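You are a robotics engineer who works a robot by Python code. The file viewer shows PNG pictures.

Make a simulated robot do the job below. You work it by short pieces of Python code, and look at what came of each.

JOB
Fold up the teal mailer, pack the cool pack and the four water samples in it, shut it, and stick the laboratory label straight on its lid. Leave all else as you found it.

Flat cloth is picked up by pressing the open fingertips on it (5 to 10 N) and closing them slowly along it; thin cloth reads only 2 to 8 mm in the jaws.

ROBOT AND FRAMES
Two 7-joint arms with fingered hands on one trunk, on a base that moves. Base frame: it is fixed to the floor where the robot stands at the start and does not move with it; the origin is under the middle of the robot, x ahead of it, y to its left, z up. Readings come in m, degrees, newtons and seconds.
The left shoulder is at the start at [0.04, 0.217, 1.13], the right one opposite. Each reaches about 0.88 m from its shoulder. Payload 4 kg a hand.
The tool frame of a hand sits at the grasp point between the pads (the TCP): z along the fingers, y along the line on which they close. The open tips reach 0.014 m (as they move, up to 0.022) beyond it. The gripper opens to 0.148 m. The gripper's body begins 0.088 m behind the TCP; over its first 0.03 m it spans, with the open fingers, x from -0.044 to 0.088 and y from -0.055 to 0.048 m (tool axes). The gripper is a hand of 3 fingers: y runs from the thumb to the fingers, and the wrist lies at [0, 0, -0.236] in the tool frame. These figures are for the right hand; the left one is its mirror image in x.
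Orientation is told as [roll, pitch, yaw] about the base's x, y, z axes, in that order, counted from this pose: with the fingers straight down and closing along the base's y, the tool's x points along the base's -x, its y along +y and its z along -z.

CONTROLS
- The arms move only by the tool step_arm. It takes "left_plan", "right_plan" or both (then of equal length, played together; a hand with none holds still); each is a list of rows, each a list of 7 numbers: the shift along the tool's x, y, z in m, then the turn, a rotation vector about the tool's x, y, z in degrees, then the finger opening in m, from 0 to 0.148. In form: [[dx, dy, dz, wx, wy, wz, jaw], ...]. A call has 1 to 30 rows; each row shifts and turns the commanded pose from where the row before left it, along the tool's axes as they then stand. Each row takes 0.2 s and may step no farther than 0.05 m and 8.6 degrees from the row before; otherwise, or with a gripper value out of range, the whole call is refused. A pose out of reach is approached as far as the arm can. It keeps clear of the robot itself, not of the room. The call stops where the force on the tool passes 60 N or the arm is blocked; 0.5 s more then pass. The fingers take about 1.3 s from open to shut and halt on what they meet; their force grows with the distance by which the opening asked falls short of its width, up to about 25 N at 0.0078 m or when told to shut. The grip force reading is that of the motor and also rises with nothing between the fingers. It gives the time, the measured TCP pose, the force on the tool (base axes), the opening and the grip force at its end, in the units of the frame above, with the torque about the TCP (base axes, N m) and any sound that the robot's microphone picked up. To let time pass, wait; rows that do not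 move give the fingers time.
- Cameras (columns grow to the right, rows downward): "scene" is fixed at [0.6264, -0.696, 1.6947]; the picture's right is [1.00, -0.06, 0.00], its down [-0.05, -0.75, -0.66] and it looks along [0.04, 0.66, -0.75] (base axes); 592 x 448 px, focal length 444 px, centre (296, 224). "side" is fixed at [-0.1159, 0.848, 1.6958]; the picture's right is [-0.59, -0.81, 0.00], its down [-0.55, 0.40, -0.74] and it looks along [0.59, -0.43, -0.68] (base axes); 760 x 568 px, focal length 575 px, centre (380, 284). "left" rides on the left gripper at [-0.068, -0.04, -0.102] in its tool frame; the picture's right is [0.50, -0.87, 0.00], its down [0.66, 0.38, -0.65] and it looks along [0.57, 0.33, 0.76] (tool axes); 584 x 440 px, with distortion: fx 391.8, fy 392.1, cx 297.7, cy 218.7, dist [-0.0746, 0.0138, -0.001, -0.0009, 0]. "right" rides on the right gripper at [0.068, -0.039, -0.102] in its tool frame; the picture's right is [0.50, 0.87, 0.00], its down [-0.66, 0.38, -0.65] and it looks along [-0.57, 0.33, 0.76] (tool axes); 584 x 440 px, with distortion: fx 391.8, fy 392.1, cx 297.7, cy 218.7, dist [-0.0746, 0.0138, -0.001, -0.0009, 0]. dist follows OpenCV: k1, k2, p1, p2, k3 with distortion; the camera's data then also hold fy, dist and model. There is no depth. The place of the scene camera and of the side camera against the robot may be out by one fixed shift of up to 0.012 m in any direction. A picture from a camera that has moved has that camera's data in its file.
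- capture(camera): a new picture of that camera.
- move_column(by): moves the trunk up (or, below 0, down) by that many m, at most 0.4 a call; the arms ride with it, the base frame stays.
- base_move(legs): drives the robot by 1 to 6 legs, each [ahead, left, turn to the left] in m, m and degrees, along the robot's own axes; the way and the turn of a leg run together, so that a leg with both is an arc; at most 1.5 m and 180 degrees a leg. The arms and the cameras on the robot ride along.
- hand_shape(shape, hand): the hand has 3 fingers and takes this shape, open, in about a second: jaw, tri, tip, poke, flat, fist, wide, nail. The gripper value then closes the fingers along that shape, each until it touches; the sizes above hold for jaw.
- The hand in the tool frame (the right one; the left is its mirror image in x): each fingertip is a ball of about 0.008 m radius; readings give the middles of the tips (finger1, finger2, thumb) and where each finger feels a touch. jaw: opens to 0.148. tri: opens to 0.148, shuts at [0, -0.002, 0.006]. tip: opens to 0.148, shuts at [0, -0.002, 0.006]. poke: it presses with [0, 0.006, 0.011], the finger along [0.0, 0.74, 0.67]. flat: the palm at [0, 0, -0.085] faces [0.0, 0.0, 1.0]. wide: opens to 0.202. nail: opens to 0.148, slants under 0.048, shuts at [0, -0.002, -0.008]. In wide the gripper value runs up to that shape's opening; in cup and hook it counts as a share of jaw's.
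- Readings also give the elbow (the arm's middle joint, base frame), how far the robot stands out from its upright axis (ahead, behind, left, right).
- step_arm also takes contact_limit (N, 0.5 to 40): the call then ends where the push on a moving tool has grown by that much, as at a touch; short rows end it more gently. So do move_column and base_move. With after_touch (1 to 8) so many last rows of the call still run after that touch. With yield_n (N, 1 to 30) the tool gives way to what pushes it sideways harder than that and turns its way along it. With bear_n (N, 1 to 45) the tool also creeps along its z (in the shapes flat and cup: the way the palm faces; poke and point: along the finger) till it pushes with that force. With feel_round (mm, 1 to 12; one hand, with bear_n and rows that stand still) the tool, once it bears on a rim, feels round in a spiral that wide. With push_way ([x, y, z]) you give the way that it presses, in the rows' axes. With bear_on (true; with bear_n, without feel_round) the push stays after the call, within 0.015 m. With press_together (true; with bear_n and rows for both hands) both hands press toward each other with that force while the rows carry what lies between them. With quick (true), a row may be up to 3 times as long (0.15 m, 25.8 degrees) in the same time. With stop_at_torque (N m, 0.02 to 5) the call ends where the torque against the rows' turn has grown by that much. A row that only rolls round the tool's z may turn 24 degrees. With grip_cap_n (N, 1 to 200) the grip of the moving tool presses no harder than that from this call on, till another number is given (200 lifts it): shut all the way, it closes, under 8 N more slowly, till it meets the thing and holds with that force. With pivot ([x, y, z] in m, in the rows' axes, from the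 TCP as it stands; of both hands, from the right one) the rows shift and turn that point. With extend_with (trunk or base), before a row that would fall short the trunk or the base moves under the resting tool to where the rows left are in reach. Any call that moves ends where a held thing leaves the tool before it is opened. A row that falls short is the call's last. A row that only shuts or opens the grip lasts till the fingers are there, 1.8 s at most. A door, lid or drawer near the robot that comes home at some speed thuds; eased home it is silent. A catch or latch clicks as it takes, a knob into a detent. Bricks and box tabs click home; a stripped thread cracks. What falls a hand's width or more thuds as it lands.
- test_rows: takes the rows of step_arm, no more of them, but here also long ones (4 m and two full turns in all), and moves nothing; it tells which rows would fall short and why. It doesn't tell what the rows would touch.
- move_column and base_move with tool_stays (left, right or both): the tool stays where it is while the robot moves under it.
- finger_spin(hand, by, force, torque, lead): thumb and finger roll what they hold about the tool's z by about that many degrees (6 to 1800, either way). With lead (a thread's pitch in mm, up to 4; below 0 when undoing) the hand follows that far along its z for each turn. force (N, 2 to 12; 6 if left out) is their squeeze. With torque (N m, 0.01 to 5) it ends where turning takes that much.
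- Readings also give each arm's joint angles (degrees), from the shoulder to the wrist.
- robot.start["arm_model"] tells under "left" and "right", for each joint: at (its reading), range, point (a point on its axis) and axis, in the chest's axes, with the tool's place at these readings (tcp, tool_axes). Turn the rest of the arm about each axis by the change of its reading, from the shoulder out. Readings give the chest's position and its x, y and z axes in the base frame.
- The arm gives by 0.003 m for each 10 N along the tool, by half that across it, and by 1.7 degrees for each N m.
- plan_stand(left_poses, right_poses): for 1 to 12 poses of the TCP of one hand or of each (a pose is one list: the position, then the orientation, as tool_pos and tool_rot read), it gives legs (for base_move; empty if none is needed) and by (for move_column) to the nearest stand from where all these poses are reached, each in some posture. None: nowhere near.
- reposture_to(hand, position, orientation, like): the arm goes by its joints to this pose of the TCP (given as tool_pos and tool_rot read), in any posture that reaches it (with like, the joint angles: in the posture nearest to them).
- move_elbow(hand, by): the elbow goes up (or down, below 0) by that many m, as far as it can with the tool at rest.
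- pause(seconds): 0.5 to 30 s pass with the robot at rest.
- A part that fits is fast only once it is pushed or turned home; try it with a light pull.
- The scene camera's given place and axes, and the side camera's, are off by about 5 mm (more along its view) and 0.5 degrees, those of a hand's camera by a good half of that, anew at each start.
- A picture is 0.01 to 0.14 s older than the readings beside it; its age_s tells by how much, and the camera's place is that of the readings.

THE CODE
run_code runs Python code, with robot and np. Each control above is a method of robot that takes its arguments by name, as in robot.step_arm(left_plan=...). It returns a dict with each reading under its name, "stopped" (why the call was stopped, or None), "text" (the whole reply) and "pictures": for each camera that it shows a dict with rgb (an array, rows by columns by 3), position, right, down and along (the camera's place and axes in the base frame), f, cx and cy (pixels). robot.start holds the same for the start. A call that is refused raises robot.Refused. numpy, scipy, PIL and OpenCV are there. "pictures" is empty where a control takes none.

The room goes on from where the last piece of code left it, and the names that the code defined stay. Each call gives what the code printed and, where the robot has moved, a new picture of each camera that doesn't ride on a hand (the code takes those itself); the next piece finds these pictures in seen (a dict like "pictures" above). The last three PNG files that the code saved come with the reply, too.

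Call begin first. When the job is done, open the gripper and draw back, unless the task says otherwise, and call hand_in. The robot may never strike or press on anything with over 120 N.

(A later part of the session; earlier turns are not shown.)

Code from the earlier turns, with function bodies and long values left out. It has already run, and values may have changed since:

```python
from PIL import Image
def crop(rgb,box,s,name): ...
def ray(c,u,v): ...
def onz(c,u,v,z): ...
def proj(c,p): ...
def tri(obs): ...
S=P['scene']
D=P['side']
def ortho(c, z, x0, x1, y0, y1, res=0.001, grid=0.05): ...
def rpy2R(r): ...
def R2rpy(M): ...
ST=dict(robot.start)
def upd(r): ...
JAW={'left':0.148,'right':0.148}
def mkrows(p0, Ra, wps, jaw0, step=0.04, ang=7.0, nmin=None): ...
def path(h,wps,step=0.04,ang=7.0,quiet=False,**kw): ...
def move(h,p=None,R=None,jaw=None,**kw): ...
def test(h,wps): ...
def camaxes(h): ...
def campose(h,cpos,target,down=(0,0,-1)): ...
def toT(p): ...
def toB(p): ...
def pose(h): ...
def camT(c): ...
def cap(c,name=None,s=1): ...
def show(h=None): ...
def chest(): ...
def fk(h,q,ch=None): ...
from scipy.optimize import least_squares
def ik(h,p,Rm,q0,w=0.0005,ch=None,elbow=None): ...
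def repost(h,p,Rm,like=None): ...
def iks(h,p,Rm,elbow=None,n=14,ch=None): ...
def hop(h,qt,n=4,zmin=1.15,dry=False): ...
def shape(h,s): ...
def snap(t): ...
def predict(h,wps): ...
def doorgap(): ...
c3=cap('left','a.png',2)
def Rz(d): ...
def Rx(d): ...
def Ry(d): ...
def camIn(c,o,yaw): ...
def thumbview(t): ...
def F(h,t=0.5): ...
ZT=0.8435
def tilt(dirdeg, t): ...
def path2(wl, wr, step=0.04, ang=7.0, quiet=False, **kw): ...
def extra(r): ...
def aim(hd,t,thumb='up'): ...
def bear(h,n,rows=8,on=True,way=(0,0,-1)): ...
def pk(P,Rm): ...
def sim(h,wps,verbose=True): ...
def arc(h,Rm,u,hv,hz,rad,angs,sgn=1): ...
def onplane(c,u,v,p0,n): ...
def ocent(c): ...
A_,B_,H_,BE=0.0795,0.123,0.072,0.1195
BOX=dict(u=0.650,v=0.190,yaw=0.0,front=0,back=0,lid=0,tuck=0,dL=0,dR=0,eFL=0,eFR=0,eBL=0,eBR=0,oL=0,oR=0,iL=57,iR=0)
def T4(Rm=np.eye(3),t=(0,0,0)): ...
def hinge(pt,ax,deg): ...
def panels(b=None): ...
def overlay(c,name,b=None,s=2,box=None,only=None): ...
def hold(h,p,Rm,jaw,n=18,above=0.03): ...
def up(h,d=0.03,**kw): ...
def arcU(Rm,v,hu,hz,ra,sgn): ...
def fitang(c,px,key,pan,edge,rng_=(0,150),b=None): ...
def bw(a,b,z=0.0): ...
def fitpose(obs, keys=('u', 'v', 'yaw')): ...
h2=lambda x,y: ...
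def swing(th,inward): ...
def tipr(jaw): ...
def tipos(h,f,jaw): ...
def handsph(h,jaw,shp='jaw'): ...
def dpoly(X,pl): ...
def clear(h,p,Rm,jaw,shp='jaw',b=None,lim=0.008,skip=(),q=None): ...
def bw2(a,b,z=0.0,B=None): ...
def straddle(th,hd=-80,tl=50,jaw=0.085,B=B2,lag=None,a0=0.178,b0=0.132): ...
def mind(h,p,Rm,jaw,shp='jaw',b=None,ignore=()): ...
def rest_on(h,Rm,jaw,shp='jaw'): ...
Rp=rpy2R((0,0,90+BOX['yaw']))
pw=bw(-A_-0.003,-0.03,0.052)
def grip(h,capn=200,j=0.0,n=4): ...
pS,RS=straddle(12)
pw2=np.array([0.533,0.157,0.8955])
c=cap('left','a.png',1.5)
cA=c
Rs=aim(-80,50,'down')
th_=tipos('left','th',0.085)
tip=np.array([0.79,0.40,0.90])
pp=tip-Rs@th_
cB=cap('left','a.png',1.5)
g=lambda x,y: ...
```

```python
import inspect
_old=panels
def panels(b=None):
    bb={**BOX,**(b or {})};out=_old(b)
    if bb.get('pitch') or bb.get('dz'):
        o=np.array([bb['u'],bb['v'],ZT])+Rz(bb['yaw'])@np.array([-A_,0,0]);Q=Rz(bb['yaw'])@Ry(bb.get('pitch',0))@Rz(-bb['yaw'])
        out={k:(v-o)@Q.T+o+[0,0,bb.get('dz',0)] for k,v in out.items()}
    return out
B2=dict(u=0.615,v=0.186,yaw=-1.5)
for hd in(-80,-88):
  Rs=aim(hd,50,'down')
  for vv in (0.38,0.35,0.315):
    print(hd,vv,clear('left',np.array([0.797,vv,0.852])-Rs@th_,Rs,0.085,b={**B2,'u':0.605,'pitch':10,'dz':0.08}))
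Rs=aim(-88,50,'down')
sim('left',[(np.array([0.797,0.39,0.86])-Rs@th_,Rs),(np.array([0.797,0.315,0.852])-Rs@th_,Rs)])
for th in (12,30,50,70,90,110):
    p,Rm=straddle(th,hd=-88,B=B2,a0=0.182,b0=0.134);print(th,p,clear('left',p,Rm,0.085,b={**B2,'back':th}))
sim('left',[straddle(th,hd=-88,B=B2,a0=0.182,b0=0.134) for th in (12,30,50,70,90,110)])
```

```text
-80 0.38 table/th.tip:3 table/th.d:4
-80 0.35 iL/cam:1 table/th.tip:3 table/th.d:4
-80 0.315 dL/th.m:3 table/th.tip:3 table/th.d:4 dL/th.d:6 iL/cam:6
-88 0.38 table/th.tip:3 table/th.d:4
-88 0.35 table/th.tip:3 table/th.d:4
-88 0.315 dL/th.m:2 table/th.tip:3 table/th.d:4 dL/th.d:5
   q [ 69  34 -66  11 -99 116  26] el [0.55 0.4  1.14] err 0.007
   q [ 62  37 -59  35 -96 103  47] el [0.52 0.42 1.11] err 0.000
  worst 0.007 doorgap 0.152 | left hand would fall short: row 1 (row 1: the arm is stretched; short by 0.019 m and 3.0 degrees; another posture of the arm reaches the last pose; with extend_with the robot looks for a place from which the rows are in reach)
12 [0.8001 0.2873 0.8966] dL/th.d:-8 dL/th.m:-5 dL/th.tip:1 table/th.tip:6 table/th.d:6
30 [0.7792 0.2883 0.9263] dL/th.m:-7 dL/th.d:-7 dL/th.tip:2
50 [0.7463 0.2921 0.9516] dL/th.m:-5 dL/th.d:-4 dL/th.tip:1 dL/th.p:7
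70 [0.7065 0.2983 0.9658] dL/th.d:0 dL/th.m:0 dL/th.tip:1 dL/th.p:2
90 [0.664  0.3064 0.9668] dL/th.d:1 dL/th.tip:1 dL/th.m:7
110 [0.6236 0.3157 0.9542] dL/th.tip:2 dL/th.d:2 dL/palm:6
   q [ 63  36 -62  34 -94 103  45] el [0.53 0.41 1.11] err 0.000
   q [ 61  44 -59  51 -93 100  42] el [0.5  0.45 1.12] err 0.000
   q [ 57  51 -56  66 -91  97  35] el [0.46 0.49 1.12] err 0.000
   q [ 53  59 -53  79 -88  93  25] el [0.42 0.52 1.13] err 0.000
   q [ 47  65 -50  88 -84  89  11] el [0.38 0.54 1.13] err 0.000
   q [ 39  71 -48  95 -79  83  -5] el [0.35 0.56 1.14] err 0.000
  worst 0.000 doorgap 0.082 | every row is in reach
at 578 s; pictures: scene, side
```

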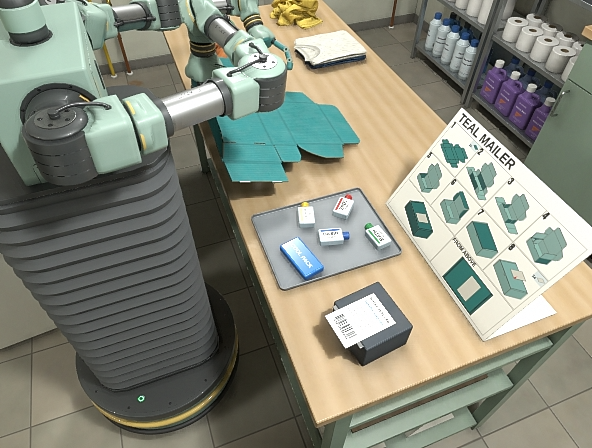

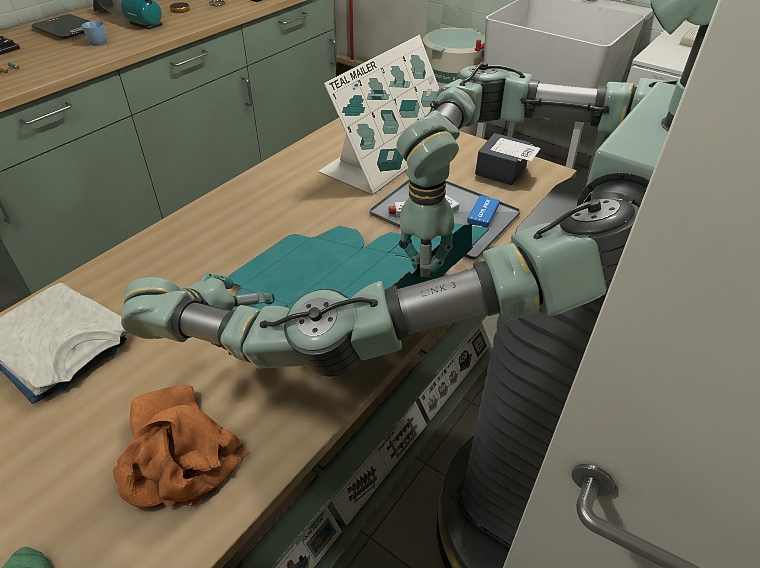

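```python
Rs=aim(-86,50,'down')
move('right',pw2+[0,0,0.085],rpy2R((3,0,90)),step=0.008,quiet=True)
r=path('left',[(np.array([0.797,0.37,0.865])-Rs@th_,Rs),(np.array([0.797,0.35,0.853])-Rs@th_,Rs),(np.array([0.797,0.312,0.853])-Rs@th_,Rs)],step=0.006,contact_limit=4)
c=cap('left','a.png',1.5)
if not r['stopped']:
    r=move('right',pw2+[0,0,0.002],rpy2R((0,0,90)),step=0.006,contact_limit=5)
    c=cap('left','b.png',1.5)
```

```text
L p [0.7991 0.2846 0.897 ] r [  49.6   -0.1 -176. ] F [-0.1 -0.1 -0.5] w 0.0853 g 0.1 el [0.51 0.43 1.11] q [ 61  40 -60  42 -92  98  54]
R p [0.5331 0.1553 0.8954] r [-0.3  0.1 90. ] F [-0.4  0.2  1. ] w 0.0058 g 15.5 el [ 0.58 -0.12  1.16] q [  76  -11  -97   96 -139  106   75]
at 588 s; pictures: scene, side, a.png, b.png
```

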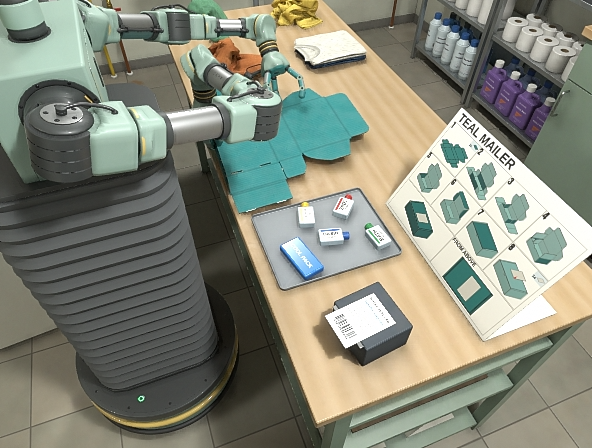

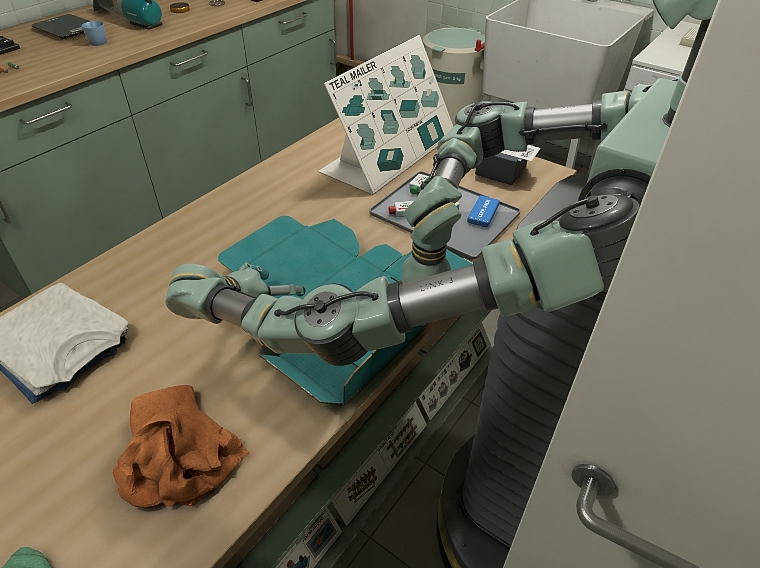

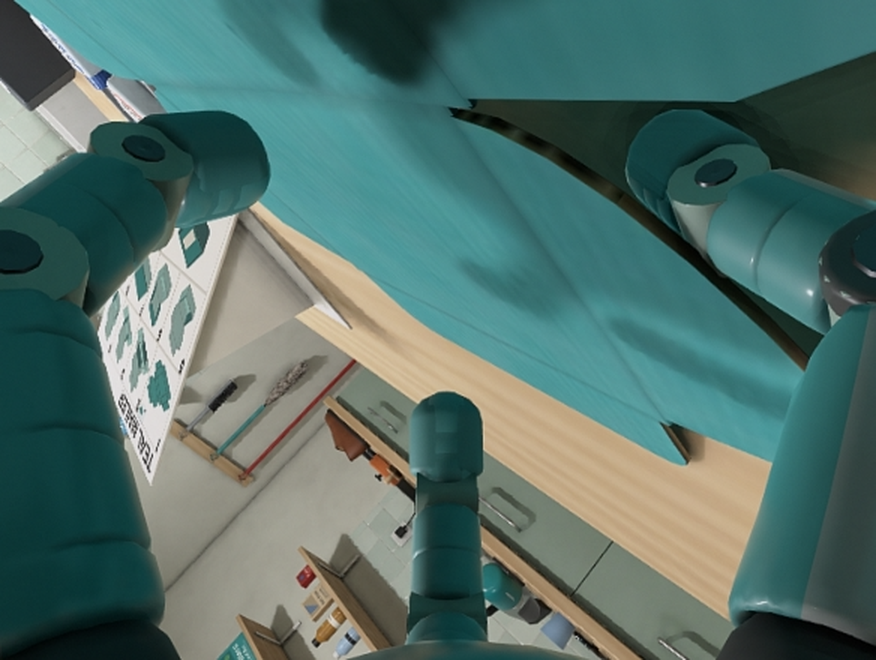

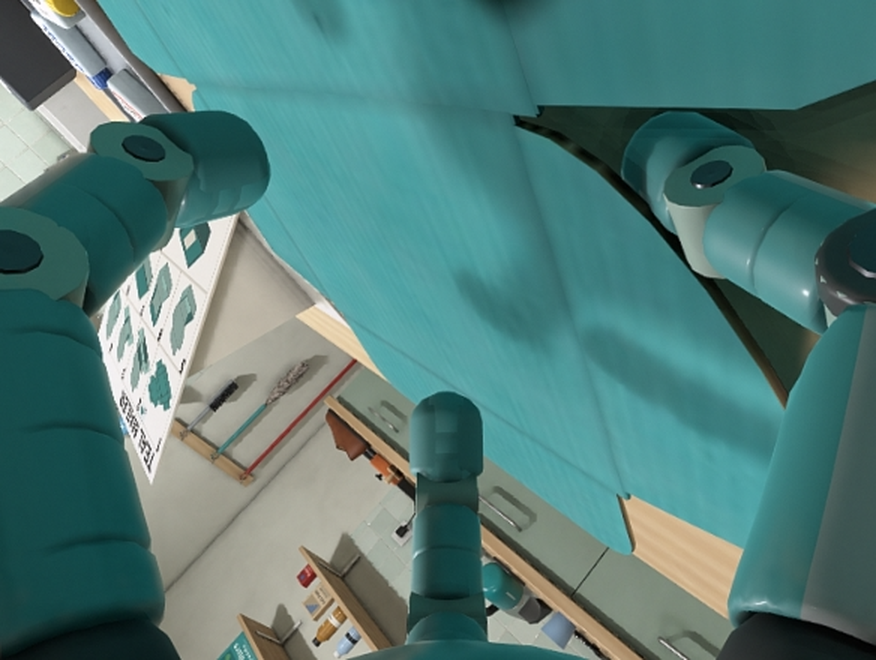

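```python
# start pose of the blank from the hand camera picture c3, at the measured height
B0=dict(BOX);B0.update(front=0,iL=0)
sv=dict(BOX);BOX.update(front=0,iL=0,u=0.6575,v=0.347,yaw=5.1)
f0=fitpose([(c3,h2(289,177),('dL',5)),(c3,h2(843,117),('dR',5)),(c3,h2(1029,431),('iR',2)),(c3,h2(409,512),(0.0585,0.1165)),(c3,h2(426,693),(-0.0585,0.1165)),(c3,h2(782,478),(0.0585,-0.1165)),(c3,h2(796,663),(-0.0585,-0.1165))])
BOX.update(f0);P0_=panels();BOX.clear();BOX.update(sv)
W3=np.array([P0_['iR'][1],P0_['iR'][2],P0_['dR'][5],P0_['dL'][5]])
px={'scene':[(249.3,170.7),(294.9,156),(338.4,120.4),(290,68.9)],'side':[(414.6,293.7),(357.7,270.6),(257.7,264.6),(137.4,368.3)]}
OFF={}
for k,c in(('scene',camT(S)),('side',camT(D))):
    s=least_squares(lambda x:np.r_[(proj({**c,'position':c['position']+x},W3)-np.array(px[k])).ravel(),x*50],[0,0,0]);OFF[k]=s.x;print(k,s.x,s.fun.round(1))
def cap(c,name=None,s=1):
    d=camT(robot.capture(camera=c)['pictures'][c])
    if c in OFF: d['position']=d['position']+OFF[c]
    if name:
        im=Image.fromarray(d['rgb']); im=im.resize((int(im.width*s),int(im.height*s)),Image.LANCZOS); im.save(name)
    return d
BOX.update(u=0.615,v=0.186,yaw=-1.5,back=8)
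print(F('left'),robot.pause(seconds=0.5).get('left_touch'))
s2=cap('scene');overlay(s2,'a.png',None,5,box=(190,70,390,240))
```

```text
{'u': np.float64(0.6567), 'v': np.float64(0.3479), 'yaw': np.float64(5.1797)} res [-0.5  0.1  0.1  0.9  0.5 -0.6 -0.1 -0.9  0.7 -0.1 -0.5 -0.1 -0.1  0.6]
scene [ 0.0009 -0.005  -0.0059] [-0.1  0.5  0.8 -0.1 -0.4 -0.6 -0.4  0.3  0.  -0.2 -0.3]
side [-0.0049 -0.0054 -0.003 ] [ 0.3 -0.7 -1.2 -0.8  0.2  0.   0.5  1.2 -0.2 -0.3 -0.2]
[ 0.34  0.73 -0.4 ] [None, None, [0.0011, -0.0464, -0.0068]]
at 589 s; pictures: scene, side, a.png
```

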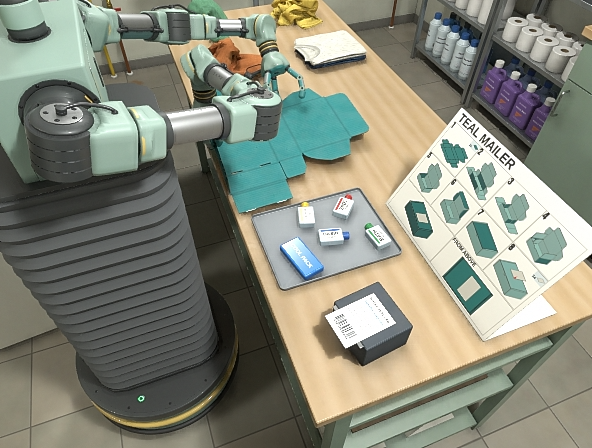

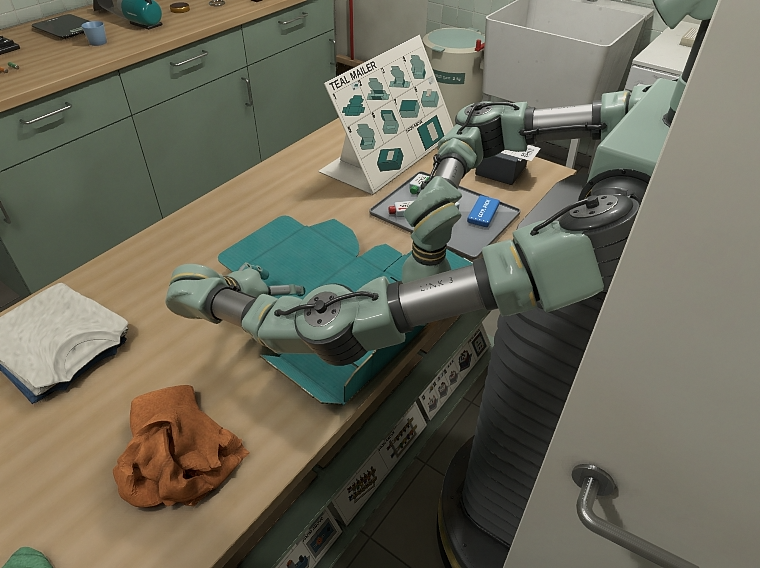

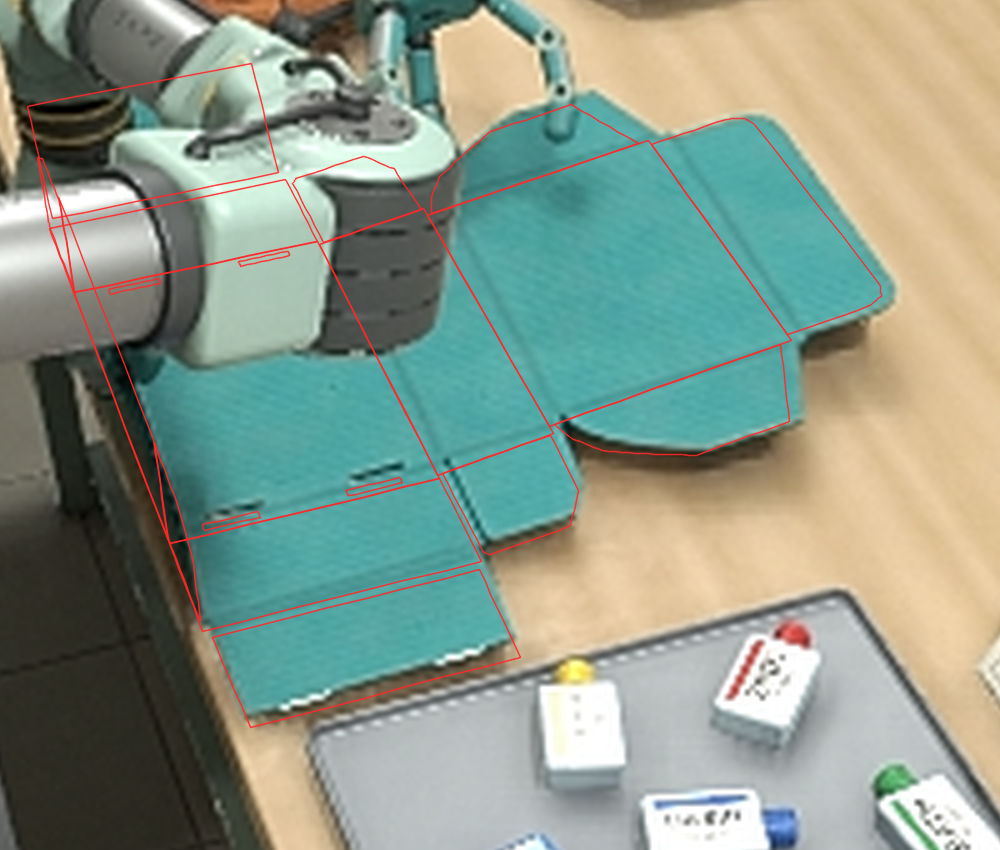

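```python
move('right',None,None,0.04,quiet=True)
up('right',0.07)
BOX.update(u=0.618,v=0.187,yaw=-1.5)
for roll in(0,-120,120):
    Rh=aim(89,62)@Rz(roll);dz,_=rest_on('right',Rh,0.01);ph=bw(-0.026,-0.097,dz)
    print(roll,R2rpy(Rh),[clear('right',ph,Rh,0.01,b={'back':t},lim=0.002,skip=['base']) for t in(0,90,100,110,120,130)])
Rh=aim(89,62)@Rz(-120);dz,_=rest_on('right',Rh,0.01);ph=bw(-0.026,-0.097,dz)
sim('right',[((0.58,0.07,0.99),aim(89,30)@Rz(-110)),(ph+[0,0,0.06],Rh),(ph,Rh)])
```

```text
0 [-62.   0. 179.] ['oR/f2.m:1 oR/f1.m:2 eFR/f2.m:2', 'oR/f2.m:1 oR/f1.m:2 eFR/f2.m:2', 'dR/cam:-4 oR/f2.m:1 oR/f1.m:2 eFR/f2.m:2', 'dR/cam:-5 oR/f2.m:1 oR/f1.m:2 eFR/f2.m:2', 'oR/f2.m:1 oR/f1.m:2 eFR/f2.m:2', 'dR/palm:-5 oR/f2.m:1 oR/f1.m:2 eFR/f2.m:2']
-120 [ 43.2396  49.8763 -40.1162] ['oR/th.m:1 oR/f2.m:2 eFR/th.m:2', 'oR/th.m:1 oR/f2.m:2 eFR/th.m:2', 'oR/th.m:1 oR/f2.m:2 eFR/th.m:2', 'oR/th.m:1 oR/f2.m:2 eFR/th.m:2', 'oR/th.m:1 oR/f2.m:2 eFR/th.m:2', 'dR/palm:-5 oR/th.m:1 oR/f2.m:2 eFR/th.m:2']
120 [ 43.2396 -49.8763  38.1162] ['iR/cam:-1 eFR/f1.m:1', 'iR/cam:-1 eFR/f1.m:1', 'iR/cam:-1 eFR/f1.m:1', 'iR/cam:-1 eFR/f1.m:1', 'iR/cam:-1 eFR/f1.m:1', 'dR/palm:-20 dR/f2.p:-9 iR/cam:-1 eFR/f1.m:1']
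   q [  42    7  -36  111 -162  137  170] el [ 0.5  -0.24  0.99] err 0.021
   q [  14    1  -20  112 -153  107  157] el [ 0.36 -0.21  0.9 ] err 0.000
   q [  10    1  -19  104 -151  100  149] el [ 0.33 -0.21  0.89] err 0.000
  worst 0.021 doorgap 9.000 | every row is in reach
at 592 s; pictures: scene, side
```

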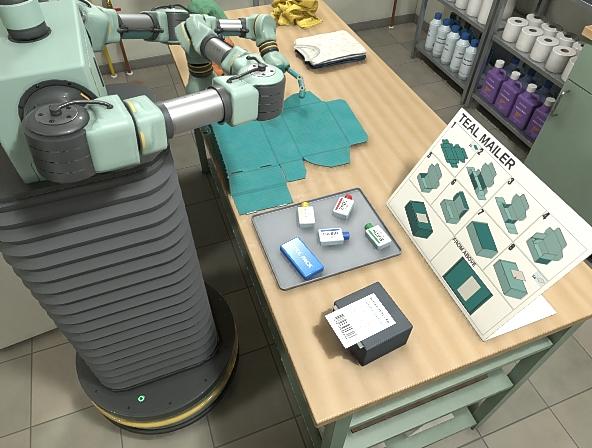

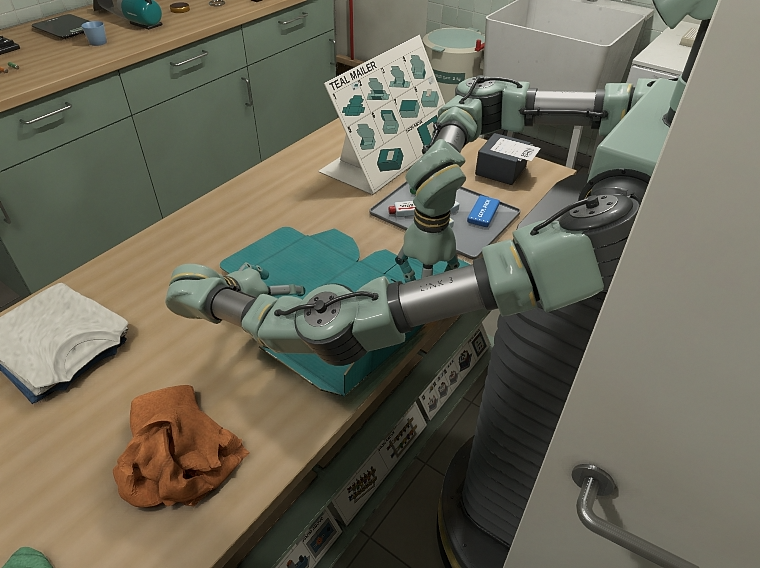

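```python
w=[((0.57,0.09,0.98),aim(89,10)),((0.59,0.09,0.97),aim(89,40)@Rz(-90)),(ph+[0,0,0.085],Rh)]
sim('right',w+[(ph,Rh)])
r=path('right',w,step=0.02,contact_limit=5)
c=cap('right');overlay(c,'a.png',None,1.5)
```

```text
q [  91    6  -98  111 -120   86   -9] el [ 0.61 -0.22  1.25] err 0.000
   q [  93   21 -113  118 -119   35  -81] el [ 0.59 -0.32  1.25] err 0.000
   q [  79   29 -115  115 -140    7  -95] el [ 0.57 -0.37  1.17] err 0.000
   q [  69   27 -116  104 -142    0  -98] el [ 0.56 -0.36  1.12] err 0.000
  worst 0.000 doorgap 9.000 | every row is in reach
R p [0.5885 0.091  0.9439] r [ 43.4  50.2 -40.1] F [-0.1 -0.2  0.4] w 0.0384 g 0.1 el [ 0.56 -0.37  1.17] q [  78   30 -113  116 -142    9  -95]
at 601 s; pictures: scene, side, a.png
```

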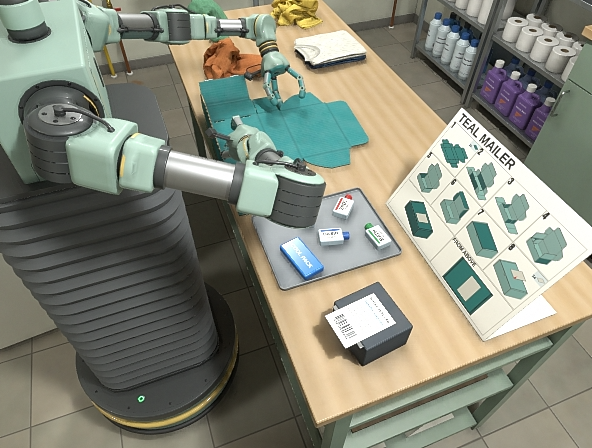

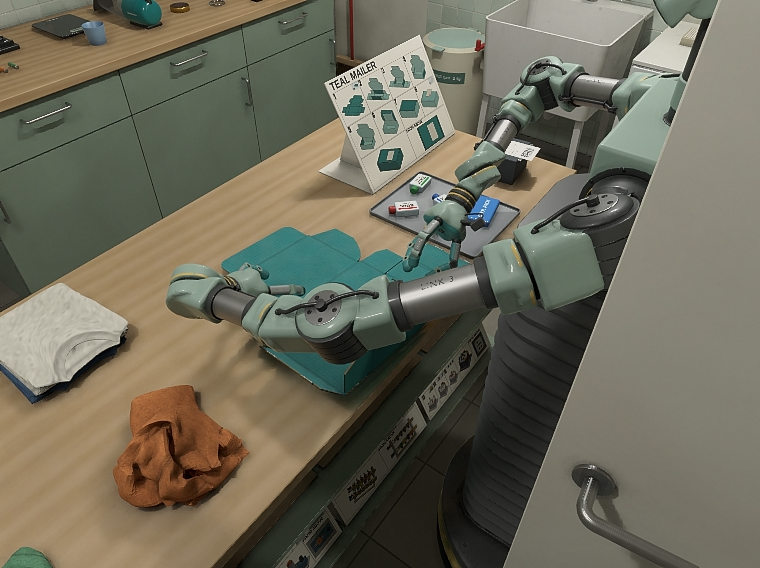

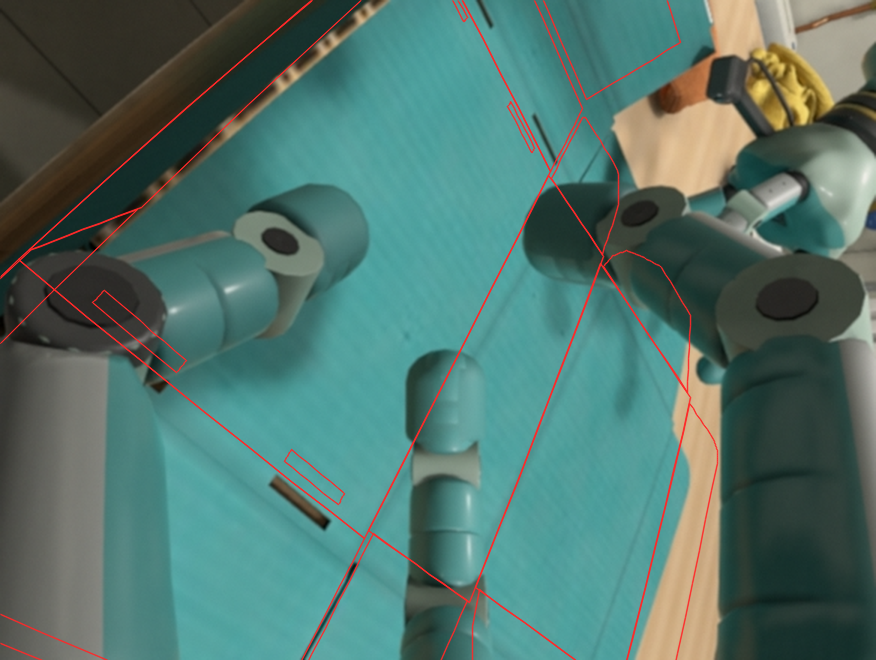

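```python
ph=np.array([0.594,0.083,ph[2]])
move('right',ph+[0,0,0.05],Rh,0.01,quiet=True)
r=move('right',ph+[0,0,0.012],Rh,step=0.005,contact_limit=6)
r=move('right',ph-[0,0,0.008],Rh,step=0.002,contact_limit=12,quiet=True)
r=bear('right',28,rows=8);show();print(r.get('right_touch'),r.get('left_touch'))
cR=cap('right');overlay(cR,'a.png',dict(back=15),2)
c=cap('left');overlay(c,'b.png',dict(back=15),1.5)
```

```text
R p [0.5944 0.0831 0.8717] r [ 43.5  49.7 -40. ] F [-0.1  0.  -0.2] w 0.009 g 0.0 el [ 0.55 -0.37  1.13] q [  71   28 -116  106 -142    1  -98]
STOPPED stopped in row 10 (right hand): the force on the tool changed by as much as was asked; the commanded pose now lies on the row's line, as far along as the tool got
L p [0.7963 0.2848 0.8971] r [  49.6    0.  -176. ] F [ 0.6  0.4 -3.3] w 0.085 g 0.0 el [0.51 0.43 1.11] q [ 61  39 -61  40 -92  98  53]
R p [0.5943 0.085  0.8582] r [ 44.7  50.2 -38.6] F [-3.8 -3.6 29.4] w 0.0102 g 0.1 el [ 0.55 -0.36  1.12] q [  70   27 -118  103 -141   -3  -98]
[None, [-0.0305, 0.0116, -0.005], [-0.005, -0.0166, 0.0101]] [None, None, [0.0011, -0.0448, 0.0029]]
at 609 s; pictures: scene, side, a.png, b.png
```

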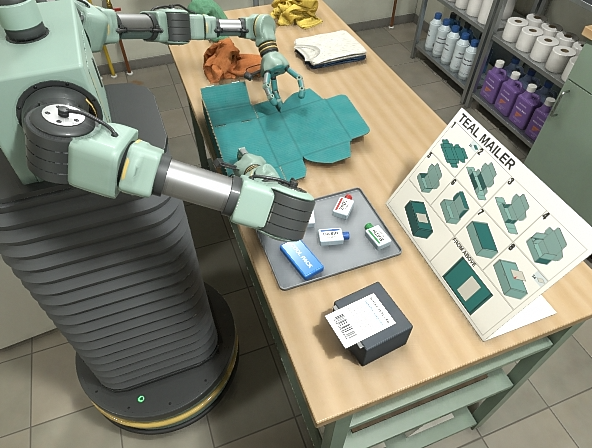

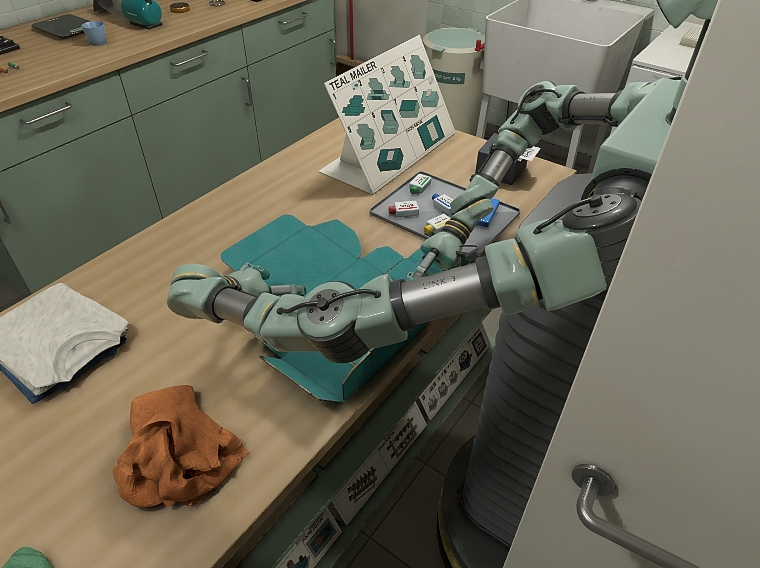

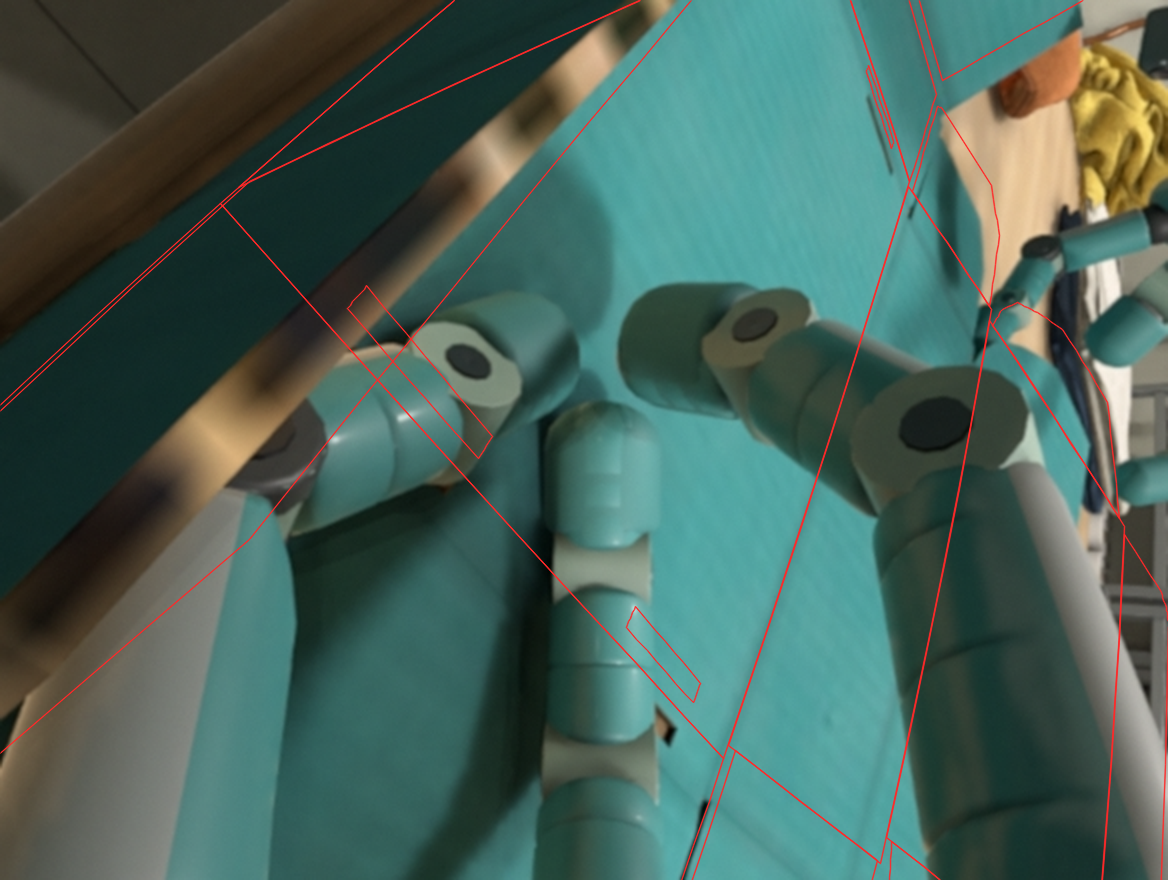

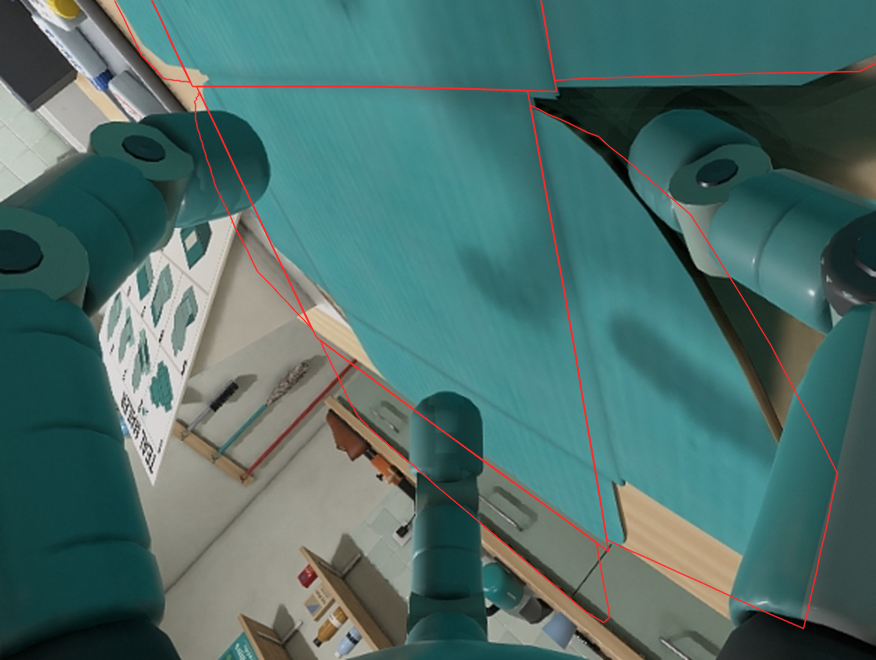

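```python
BOX.update(back=10)
f=fitpose([(cR,h2(670,735),(0.0585,-0.1165)),(cR,h2(868,97),(0.026,0.1165)),(cR,h2(891,172),(0.0585,0.1165)),(cR,h2(706,800),(0.081,-0.1195))]);BOX.update(f)
def strad(th):
    return straddle(th,hd=np.interp(th,[10,50,110],[-86,-88,-104])+BOX['yaw']*0,B={},a0=0.186,b0=np.interp(th,[10,110],[0.131,0.126]))
for th in (12,30,50,70,90,110):
    p,Rm=strad(th);print(th,p,clear('left',p,Rm,0.085,b={'back':th}))
sim('left',[strad(th) for th in (12,30,50,70,90,110)],False)
r=path('left',[strad(t) for t in(12,20,30,40,50)],step=0.005,ang=3,contact_limit=10);print(F('left'),r.get('left_touch'))
c=cap('left');overlay(c,'b.png',dict(back=50),1.5)
```

```text
{'u': np.float64(0.6187), 'v': np.float64(0.1763), 'yaw': np.float64(-3.6441)} res [ 0.   1.5 -1.4 -0.1 -0.5  1.1 -0.1 -2.2]
12 [0.8131 0.2673 0.8974] dL/th.m:-9 dL/th.d:-8 dL/th.tip:2 table/th.tip:6 table/th.d:7
30 [0.7913 0.2675 0.9283] dL/th.m:-10 dL/th.d:-7 dL/th.tip:2
50 [0.757  0.2713 0.9547] dL/th.m:-8 dL/th.d:-4 dL/th.tip:2 dL/th.p:3
70 [0.7144 0.2811 0.9696] dL/th.p:-2 dL/th.d:0 dL/th.tip:2 dL/th.m:2
90 [0.6708 0.2946 0.9708] dL/th.tip:2 dL/palm:2 dL/th.d:2
110 [0.6315 0.3097 0.9579] dL/th.tip:1 dL/th.d:3
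  worst 0.000 doorgap 0.104 | every row is in reach
L p [0.757  0.2716 0.9538] r [ 45.8  23.8 160.3] F [ 1.3  2.7 -4.8] w 0.0845 g 0.1 el [0.47 0.48 1.13] q [ 58  49 -58  66 -90  95  36]
[ 0.83  2.88 -4.5 ] [None, None, [-0.0015, -0.0458, 0.0049]]
at 615 s; pictures: scene, side, b.png
```

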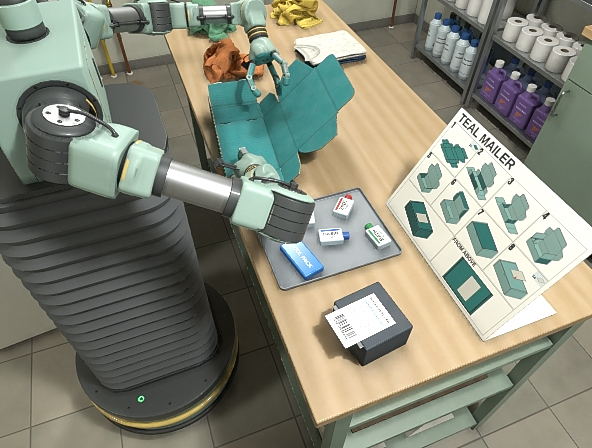

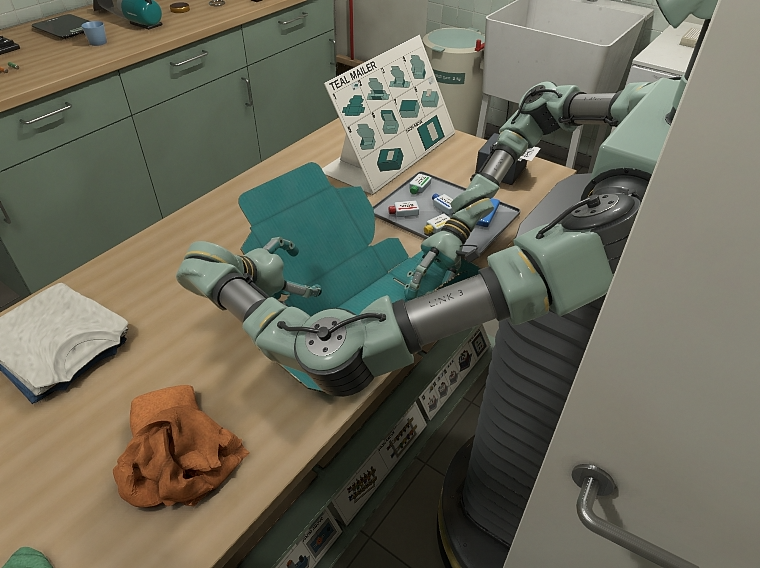

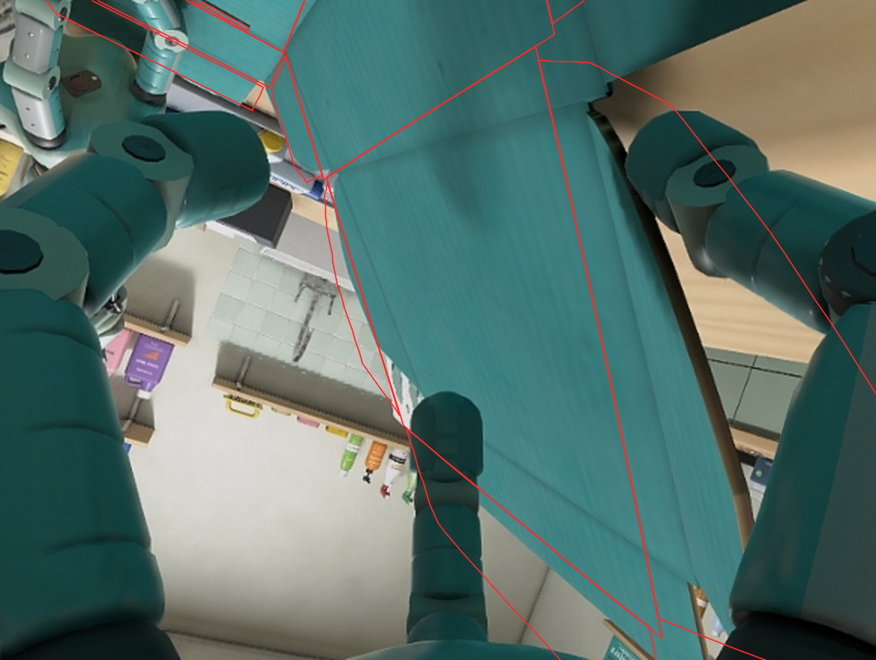

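```python
s2=cap('scene');overlay(s2,'a.png',dict(back=50),5,box=(190,40,390,240))
cR=cap('right');overlay(cR,'c.png',dict(back=50),2)
print(F('right'),ST.get('right_touch'))
```

```text
[-1.22 -5.7  28.5 ] [None, [-0.0312, 0.0112, -0.0046], [-0.0053, -0.0162, 0.0106]]
at 615 s; pictures: scene, side, a.png, c.png
```

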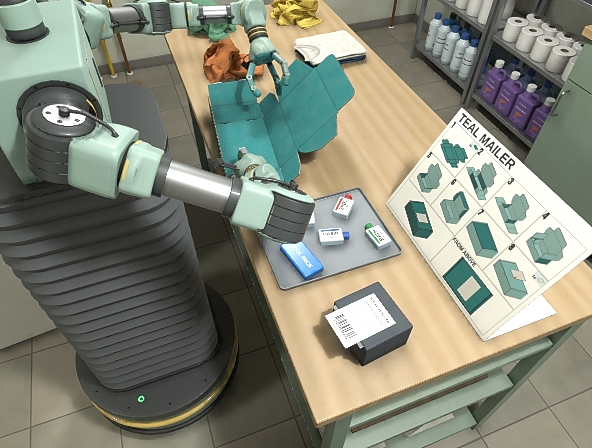

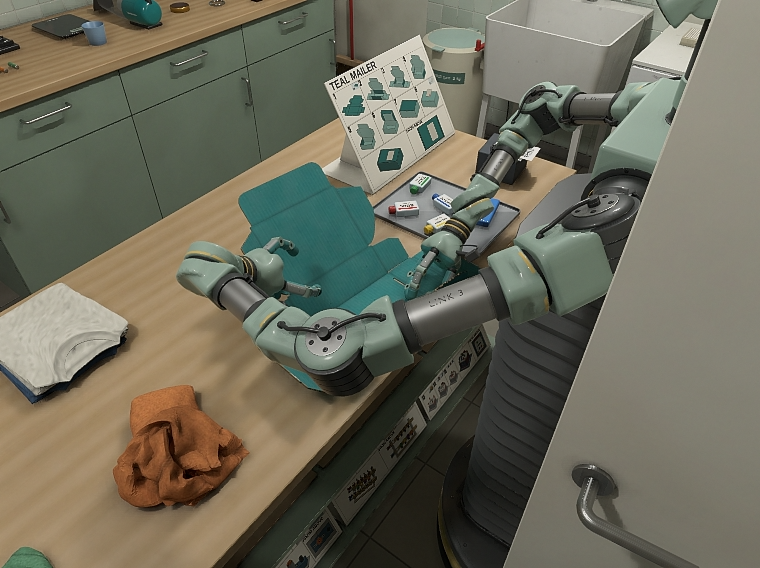

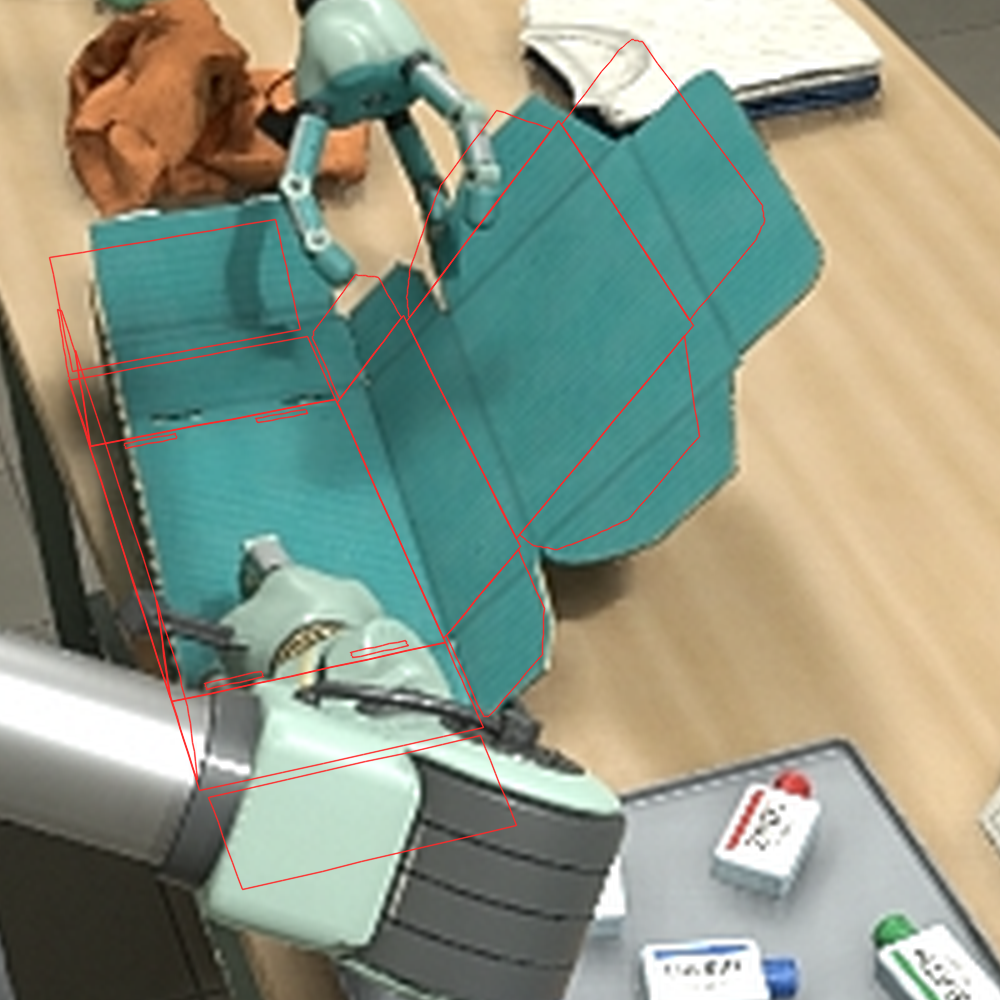

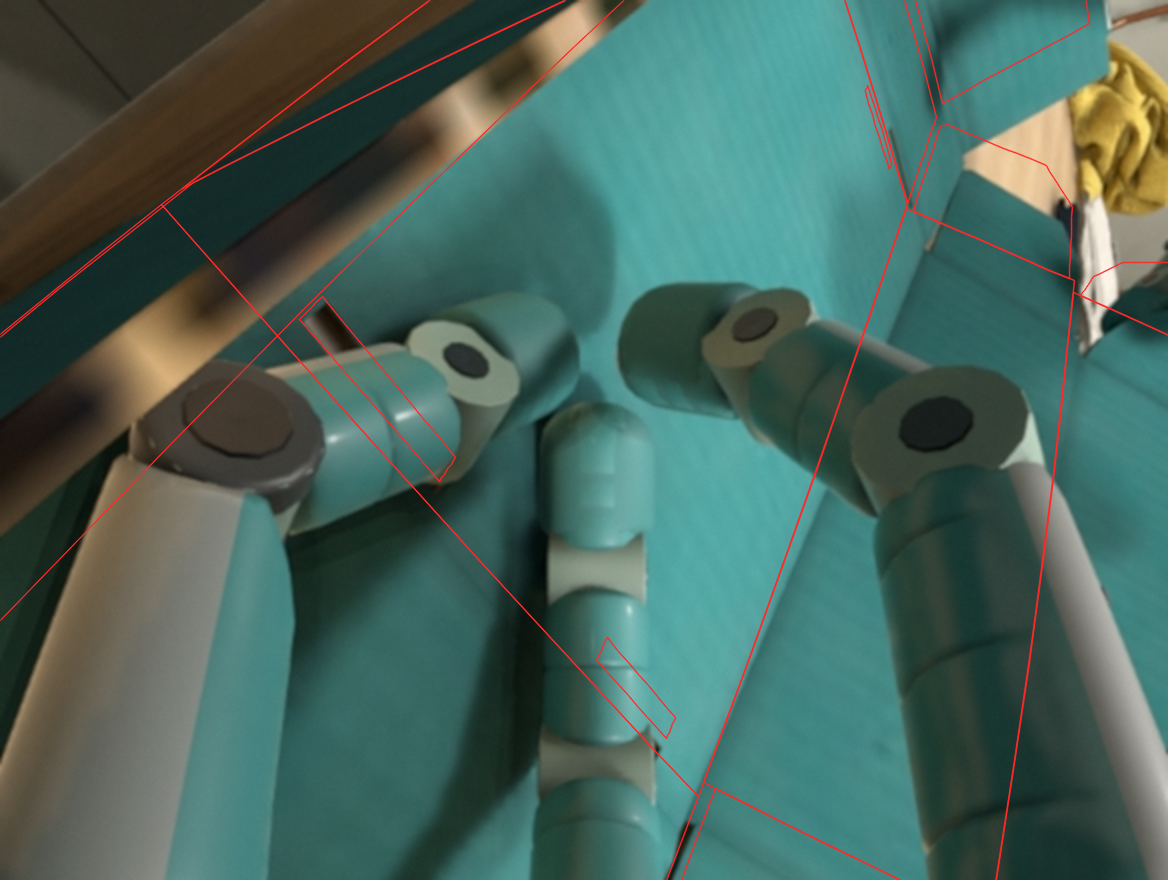

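```python
_old2=panels
def panels(b=None):
    bb={**BOX,**(b or {})};out=_old2(b)
    if bb.get('roll'):
        o=np.array([bb['u'],bb['v'],ZT])+Rz(bb['yaw'])@np.array([0,-B_*np.sign(bb['roll']),0]);Q=Rz(bb['yaw'])@Rx(bb['roll'])@Rz(-bb['yaw'])
        out={k:(v-o)@Q.T+o for k,v in out.items()}
    return out
BOX.update(roll=2.0,back=40,pitch=0,dz=0)
q5=lambda x,y,b=(190,40):(b[0]+x/5,b[1]+y/5)
obs=[(cR,h2(690,825),('eBR',0)),(cR,h2(928,250),('eBL',0)),(s2,q5(441,312),('back',2)),(s2,q5(739,358),('lid',1)),(s2,q5(624,146),('lid',2)),(s2,q5(530,97),('dL',5)),(s2,q5(735,470),('dR',5)),(s2,q5(330,394),('slotL1',1)),(s2,q5(150,420),('slotL-1',1))]
f=fitpose(obs,keys=('u','v','yaw','roll','back','lid','dL'));BOX.update(f)
p,Rm=pose('left');ball=p+Rm@th_;print(ball)
pl=panels()['back'];ea=(pl[1]-pl[0]);ea/=np.linalg.norm(ea);eb=(pl[3]-pl[0]);eb/=np.linalg.norm(eb);o=(pl[0]+pl[3])/2
print('ball in wall frame: a',A_+(ball-o)@ea,'b',(ball-o)@eb,'n',(ball-o)@np.cross(ea,eb))
```

```text
{'u': np.float64(0.624), 'v': np.float64(0.1715), 'yaw': np.float64(-7.5798), 'roll': np.float64(1.4348), 'back': np.float64(45.4826), 'lid': np.float64(-1.8537), 'dL': np.float64(30.0265)} res [ 2.4 -0.2  1.6  0.8 -0.9  1.5 -1.4  2.6 -1.1  0.4 -1.   1.8 -1.9  2.4  0.   3.  -0.9  3.3]
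[0.7828 0.2955 0.917 ]
ball in wall frame: a 0.1703261094007491 b 0.1455984396259574 n 0.002967302490983023
at 615 s; pictures: none, as the robot has not moved
```

```python
BOX0=dict(BOX)
sv=dict(BOX);BOX.update(u=0.6187,v=0.1763,yaw=-3.64)
w=[strad(t) for t in(40,30,20,12)];BOX.update(sv)
r=path('left',w,step=0.008,ang=3,contact_limit=10,quiet=True);print(F('left'),r.get('left_touch'))
p,Rm=pose('left')
r=move('left',p+[-0.01,0.06,0.01],None,step=0.008,contact_limit=4,quiet=True)
r=move('left',p+[-0.02,0.09,0.1],None,step=0.02,quiet=True)
up('right',0.11)
move('right',(0.60,0.09,0.98),aim(89,35)@Rz(-70),quiet=True)
move('right',(0.60,0.10,0.98),aim(60,10)@Rz(10),quiet=True)
move('right',(0.60,0.10,1.0),aim(-5,15),0.09)
cR=cap('right');overlay(cR,'c.png',dict(back=25,roll=0,dL=10),2)
s2=cap('scene');overlay(s2,'a.png',dict(back=25,roll=0,dL=10),5,box=(190,40,390,240))
```

```text
[ 0.25  0.13 -0.3 ] None
R p [0.5999 0.099  1.0013] r [-15.2  -0.1  85.4] F [-0.3  0.2  0.8] w 0.0895 g 0.1 el [ 0.61 -0.17  1.24] q [  88   -3  -92  108 -145  117   76]
at 636 s; pictures: scene, side, c.png, a.png
```

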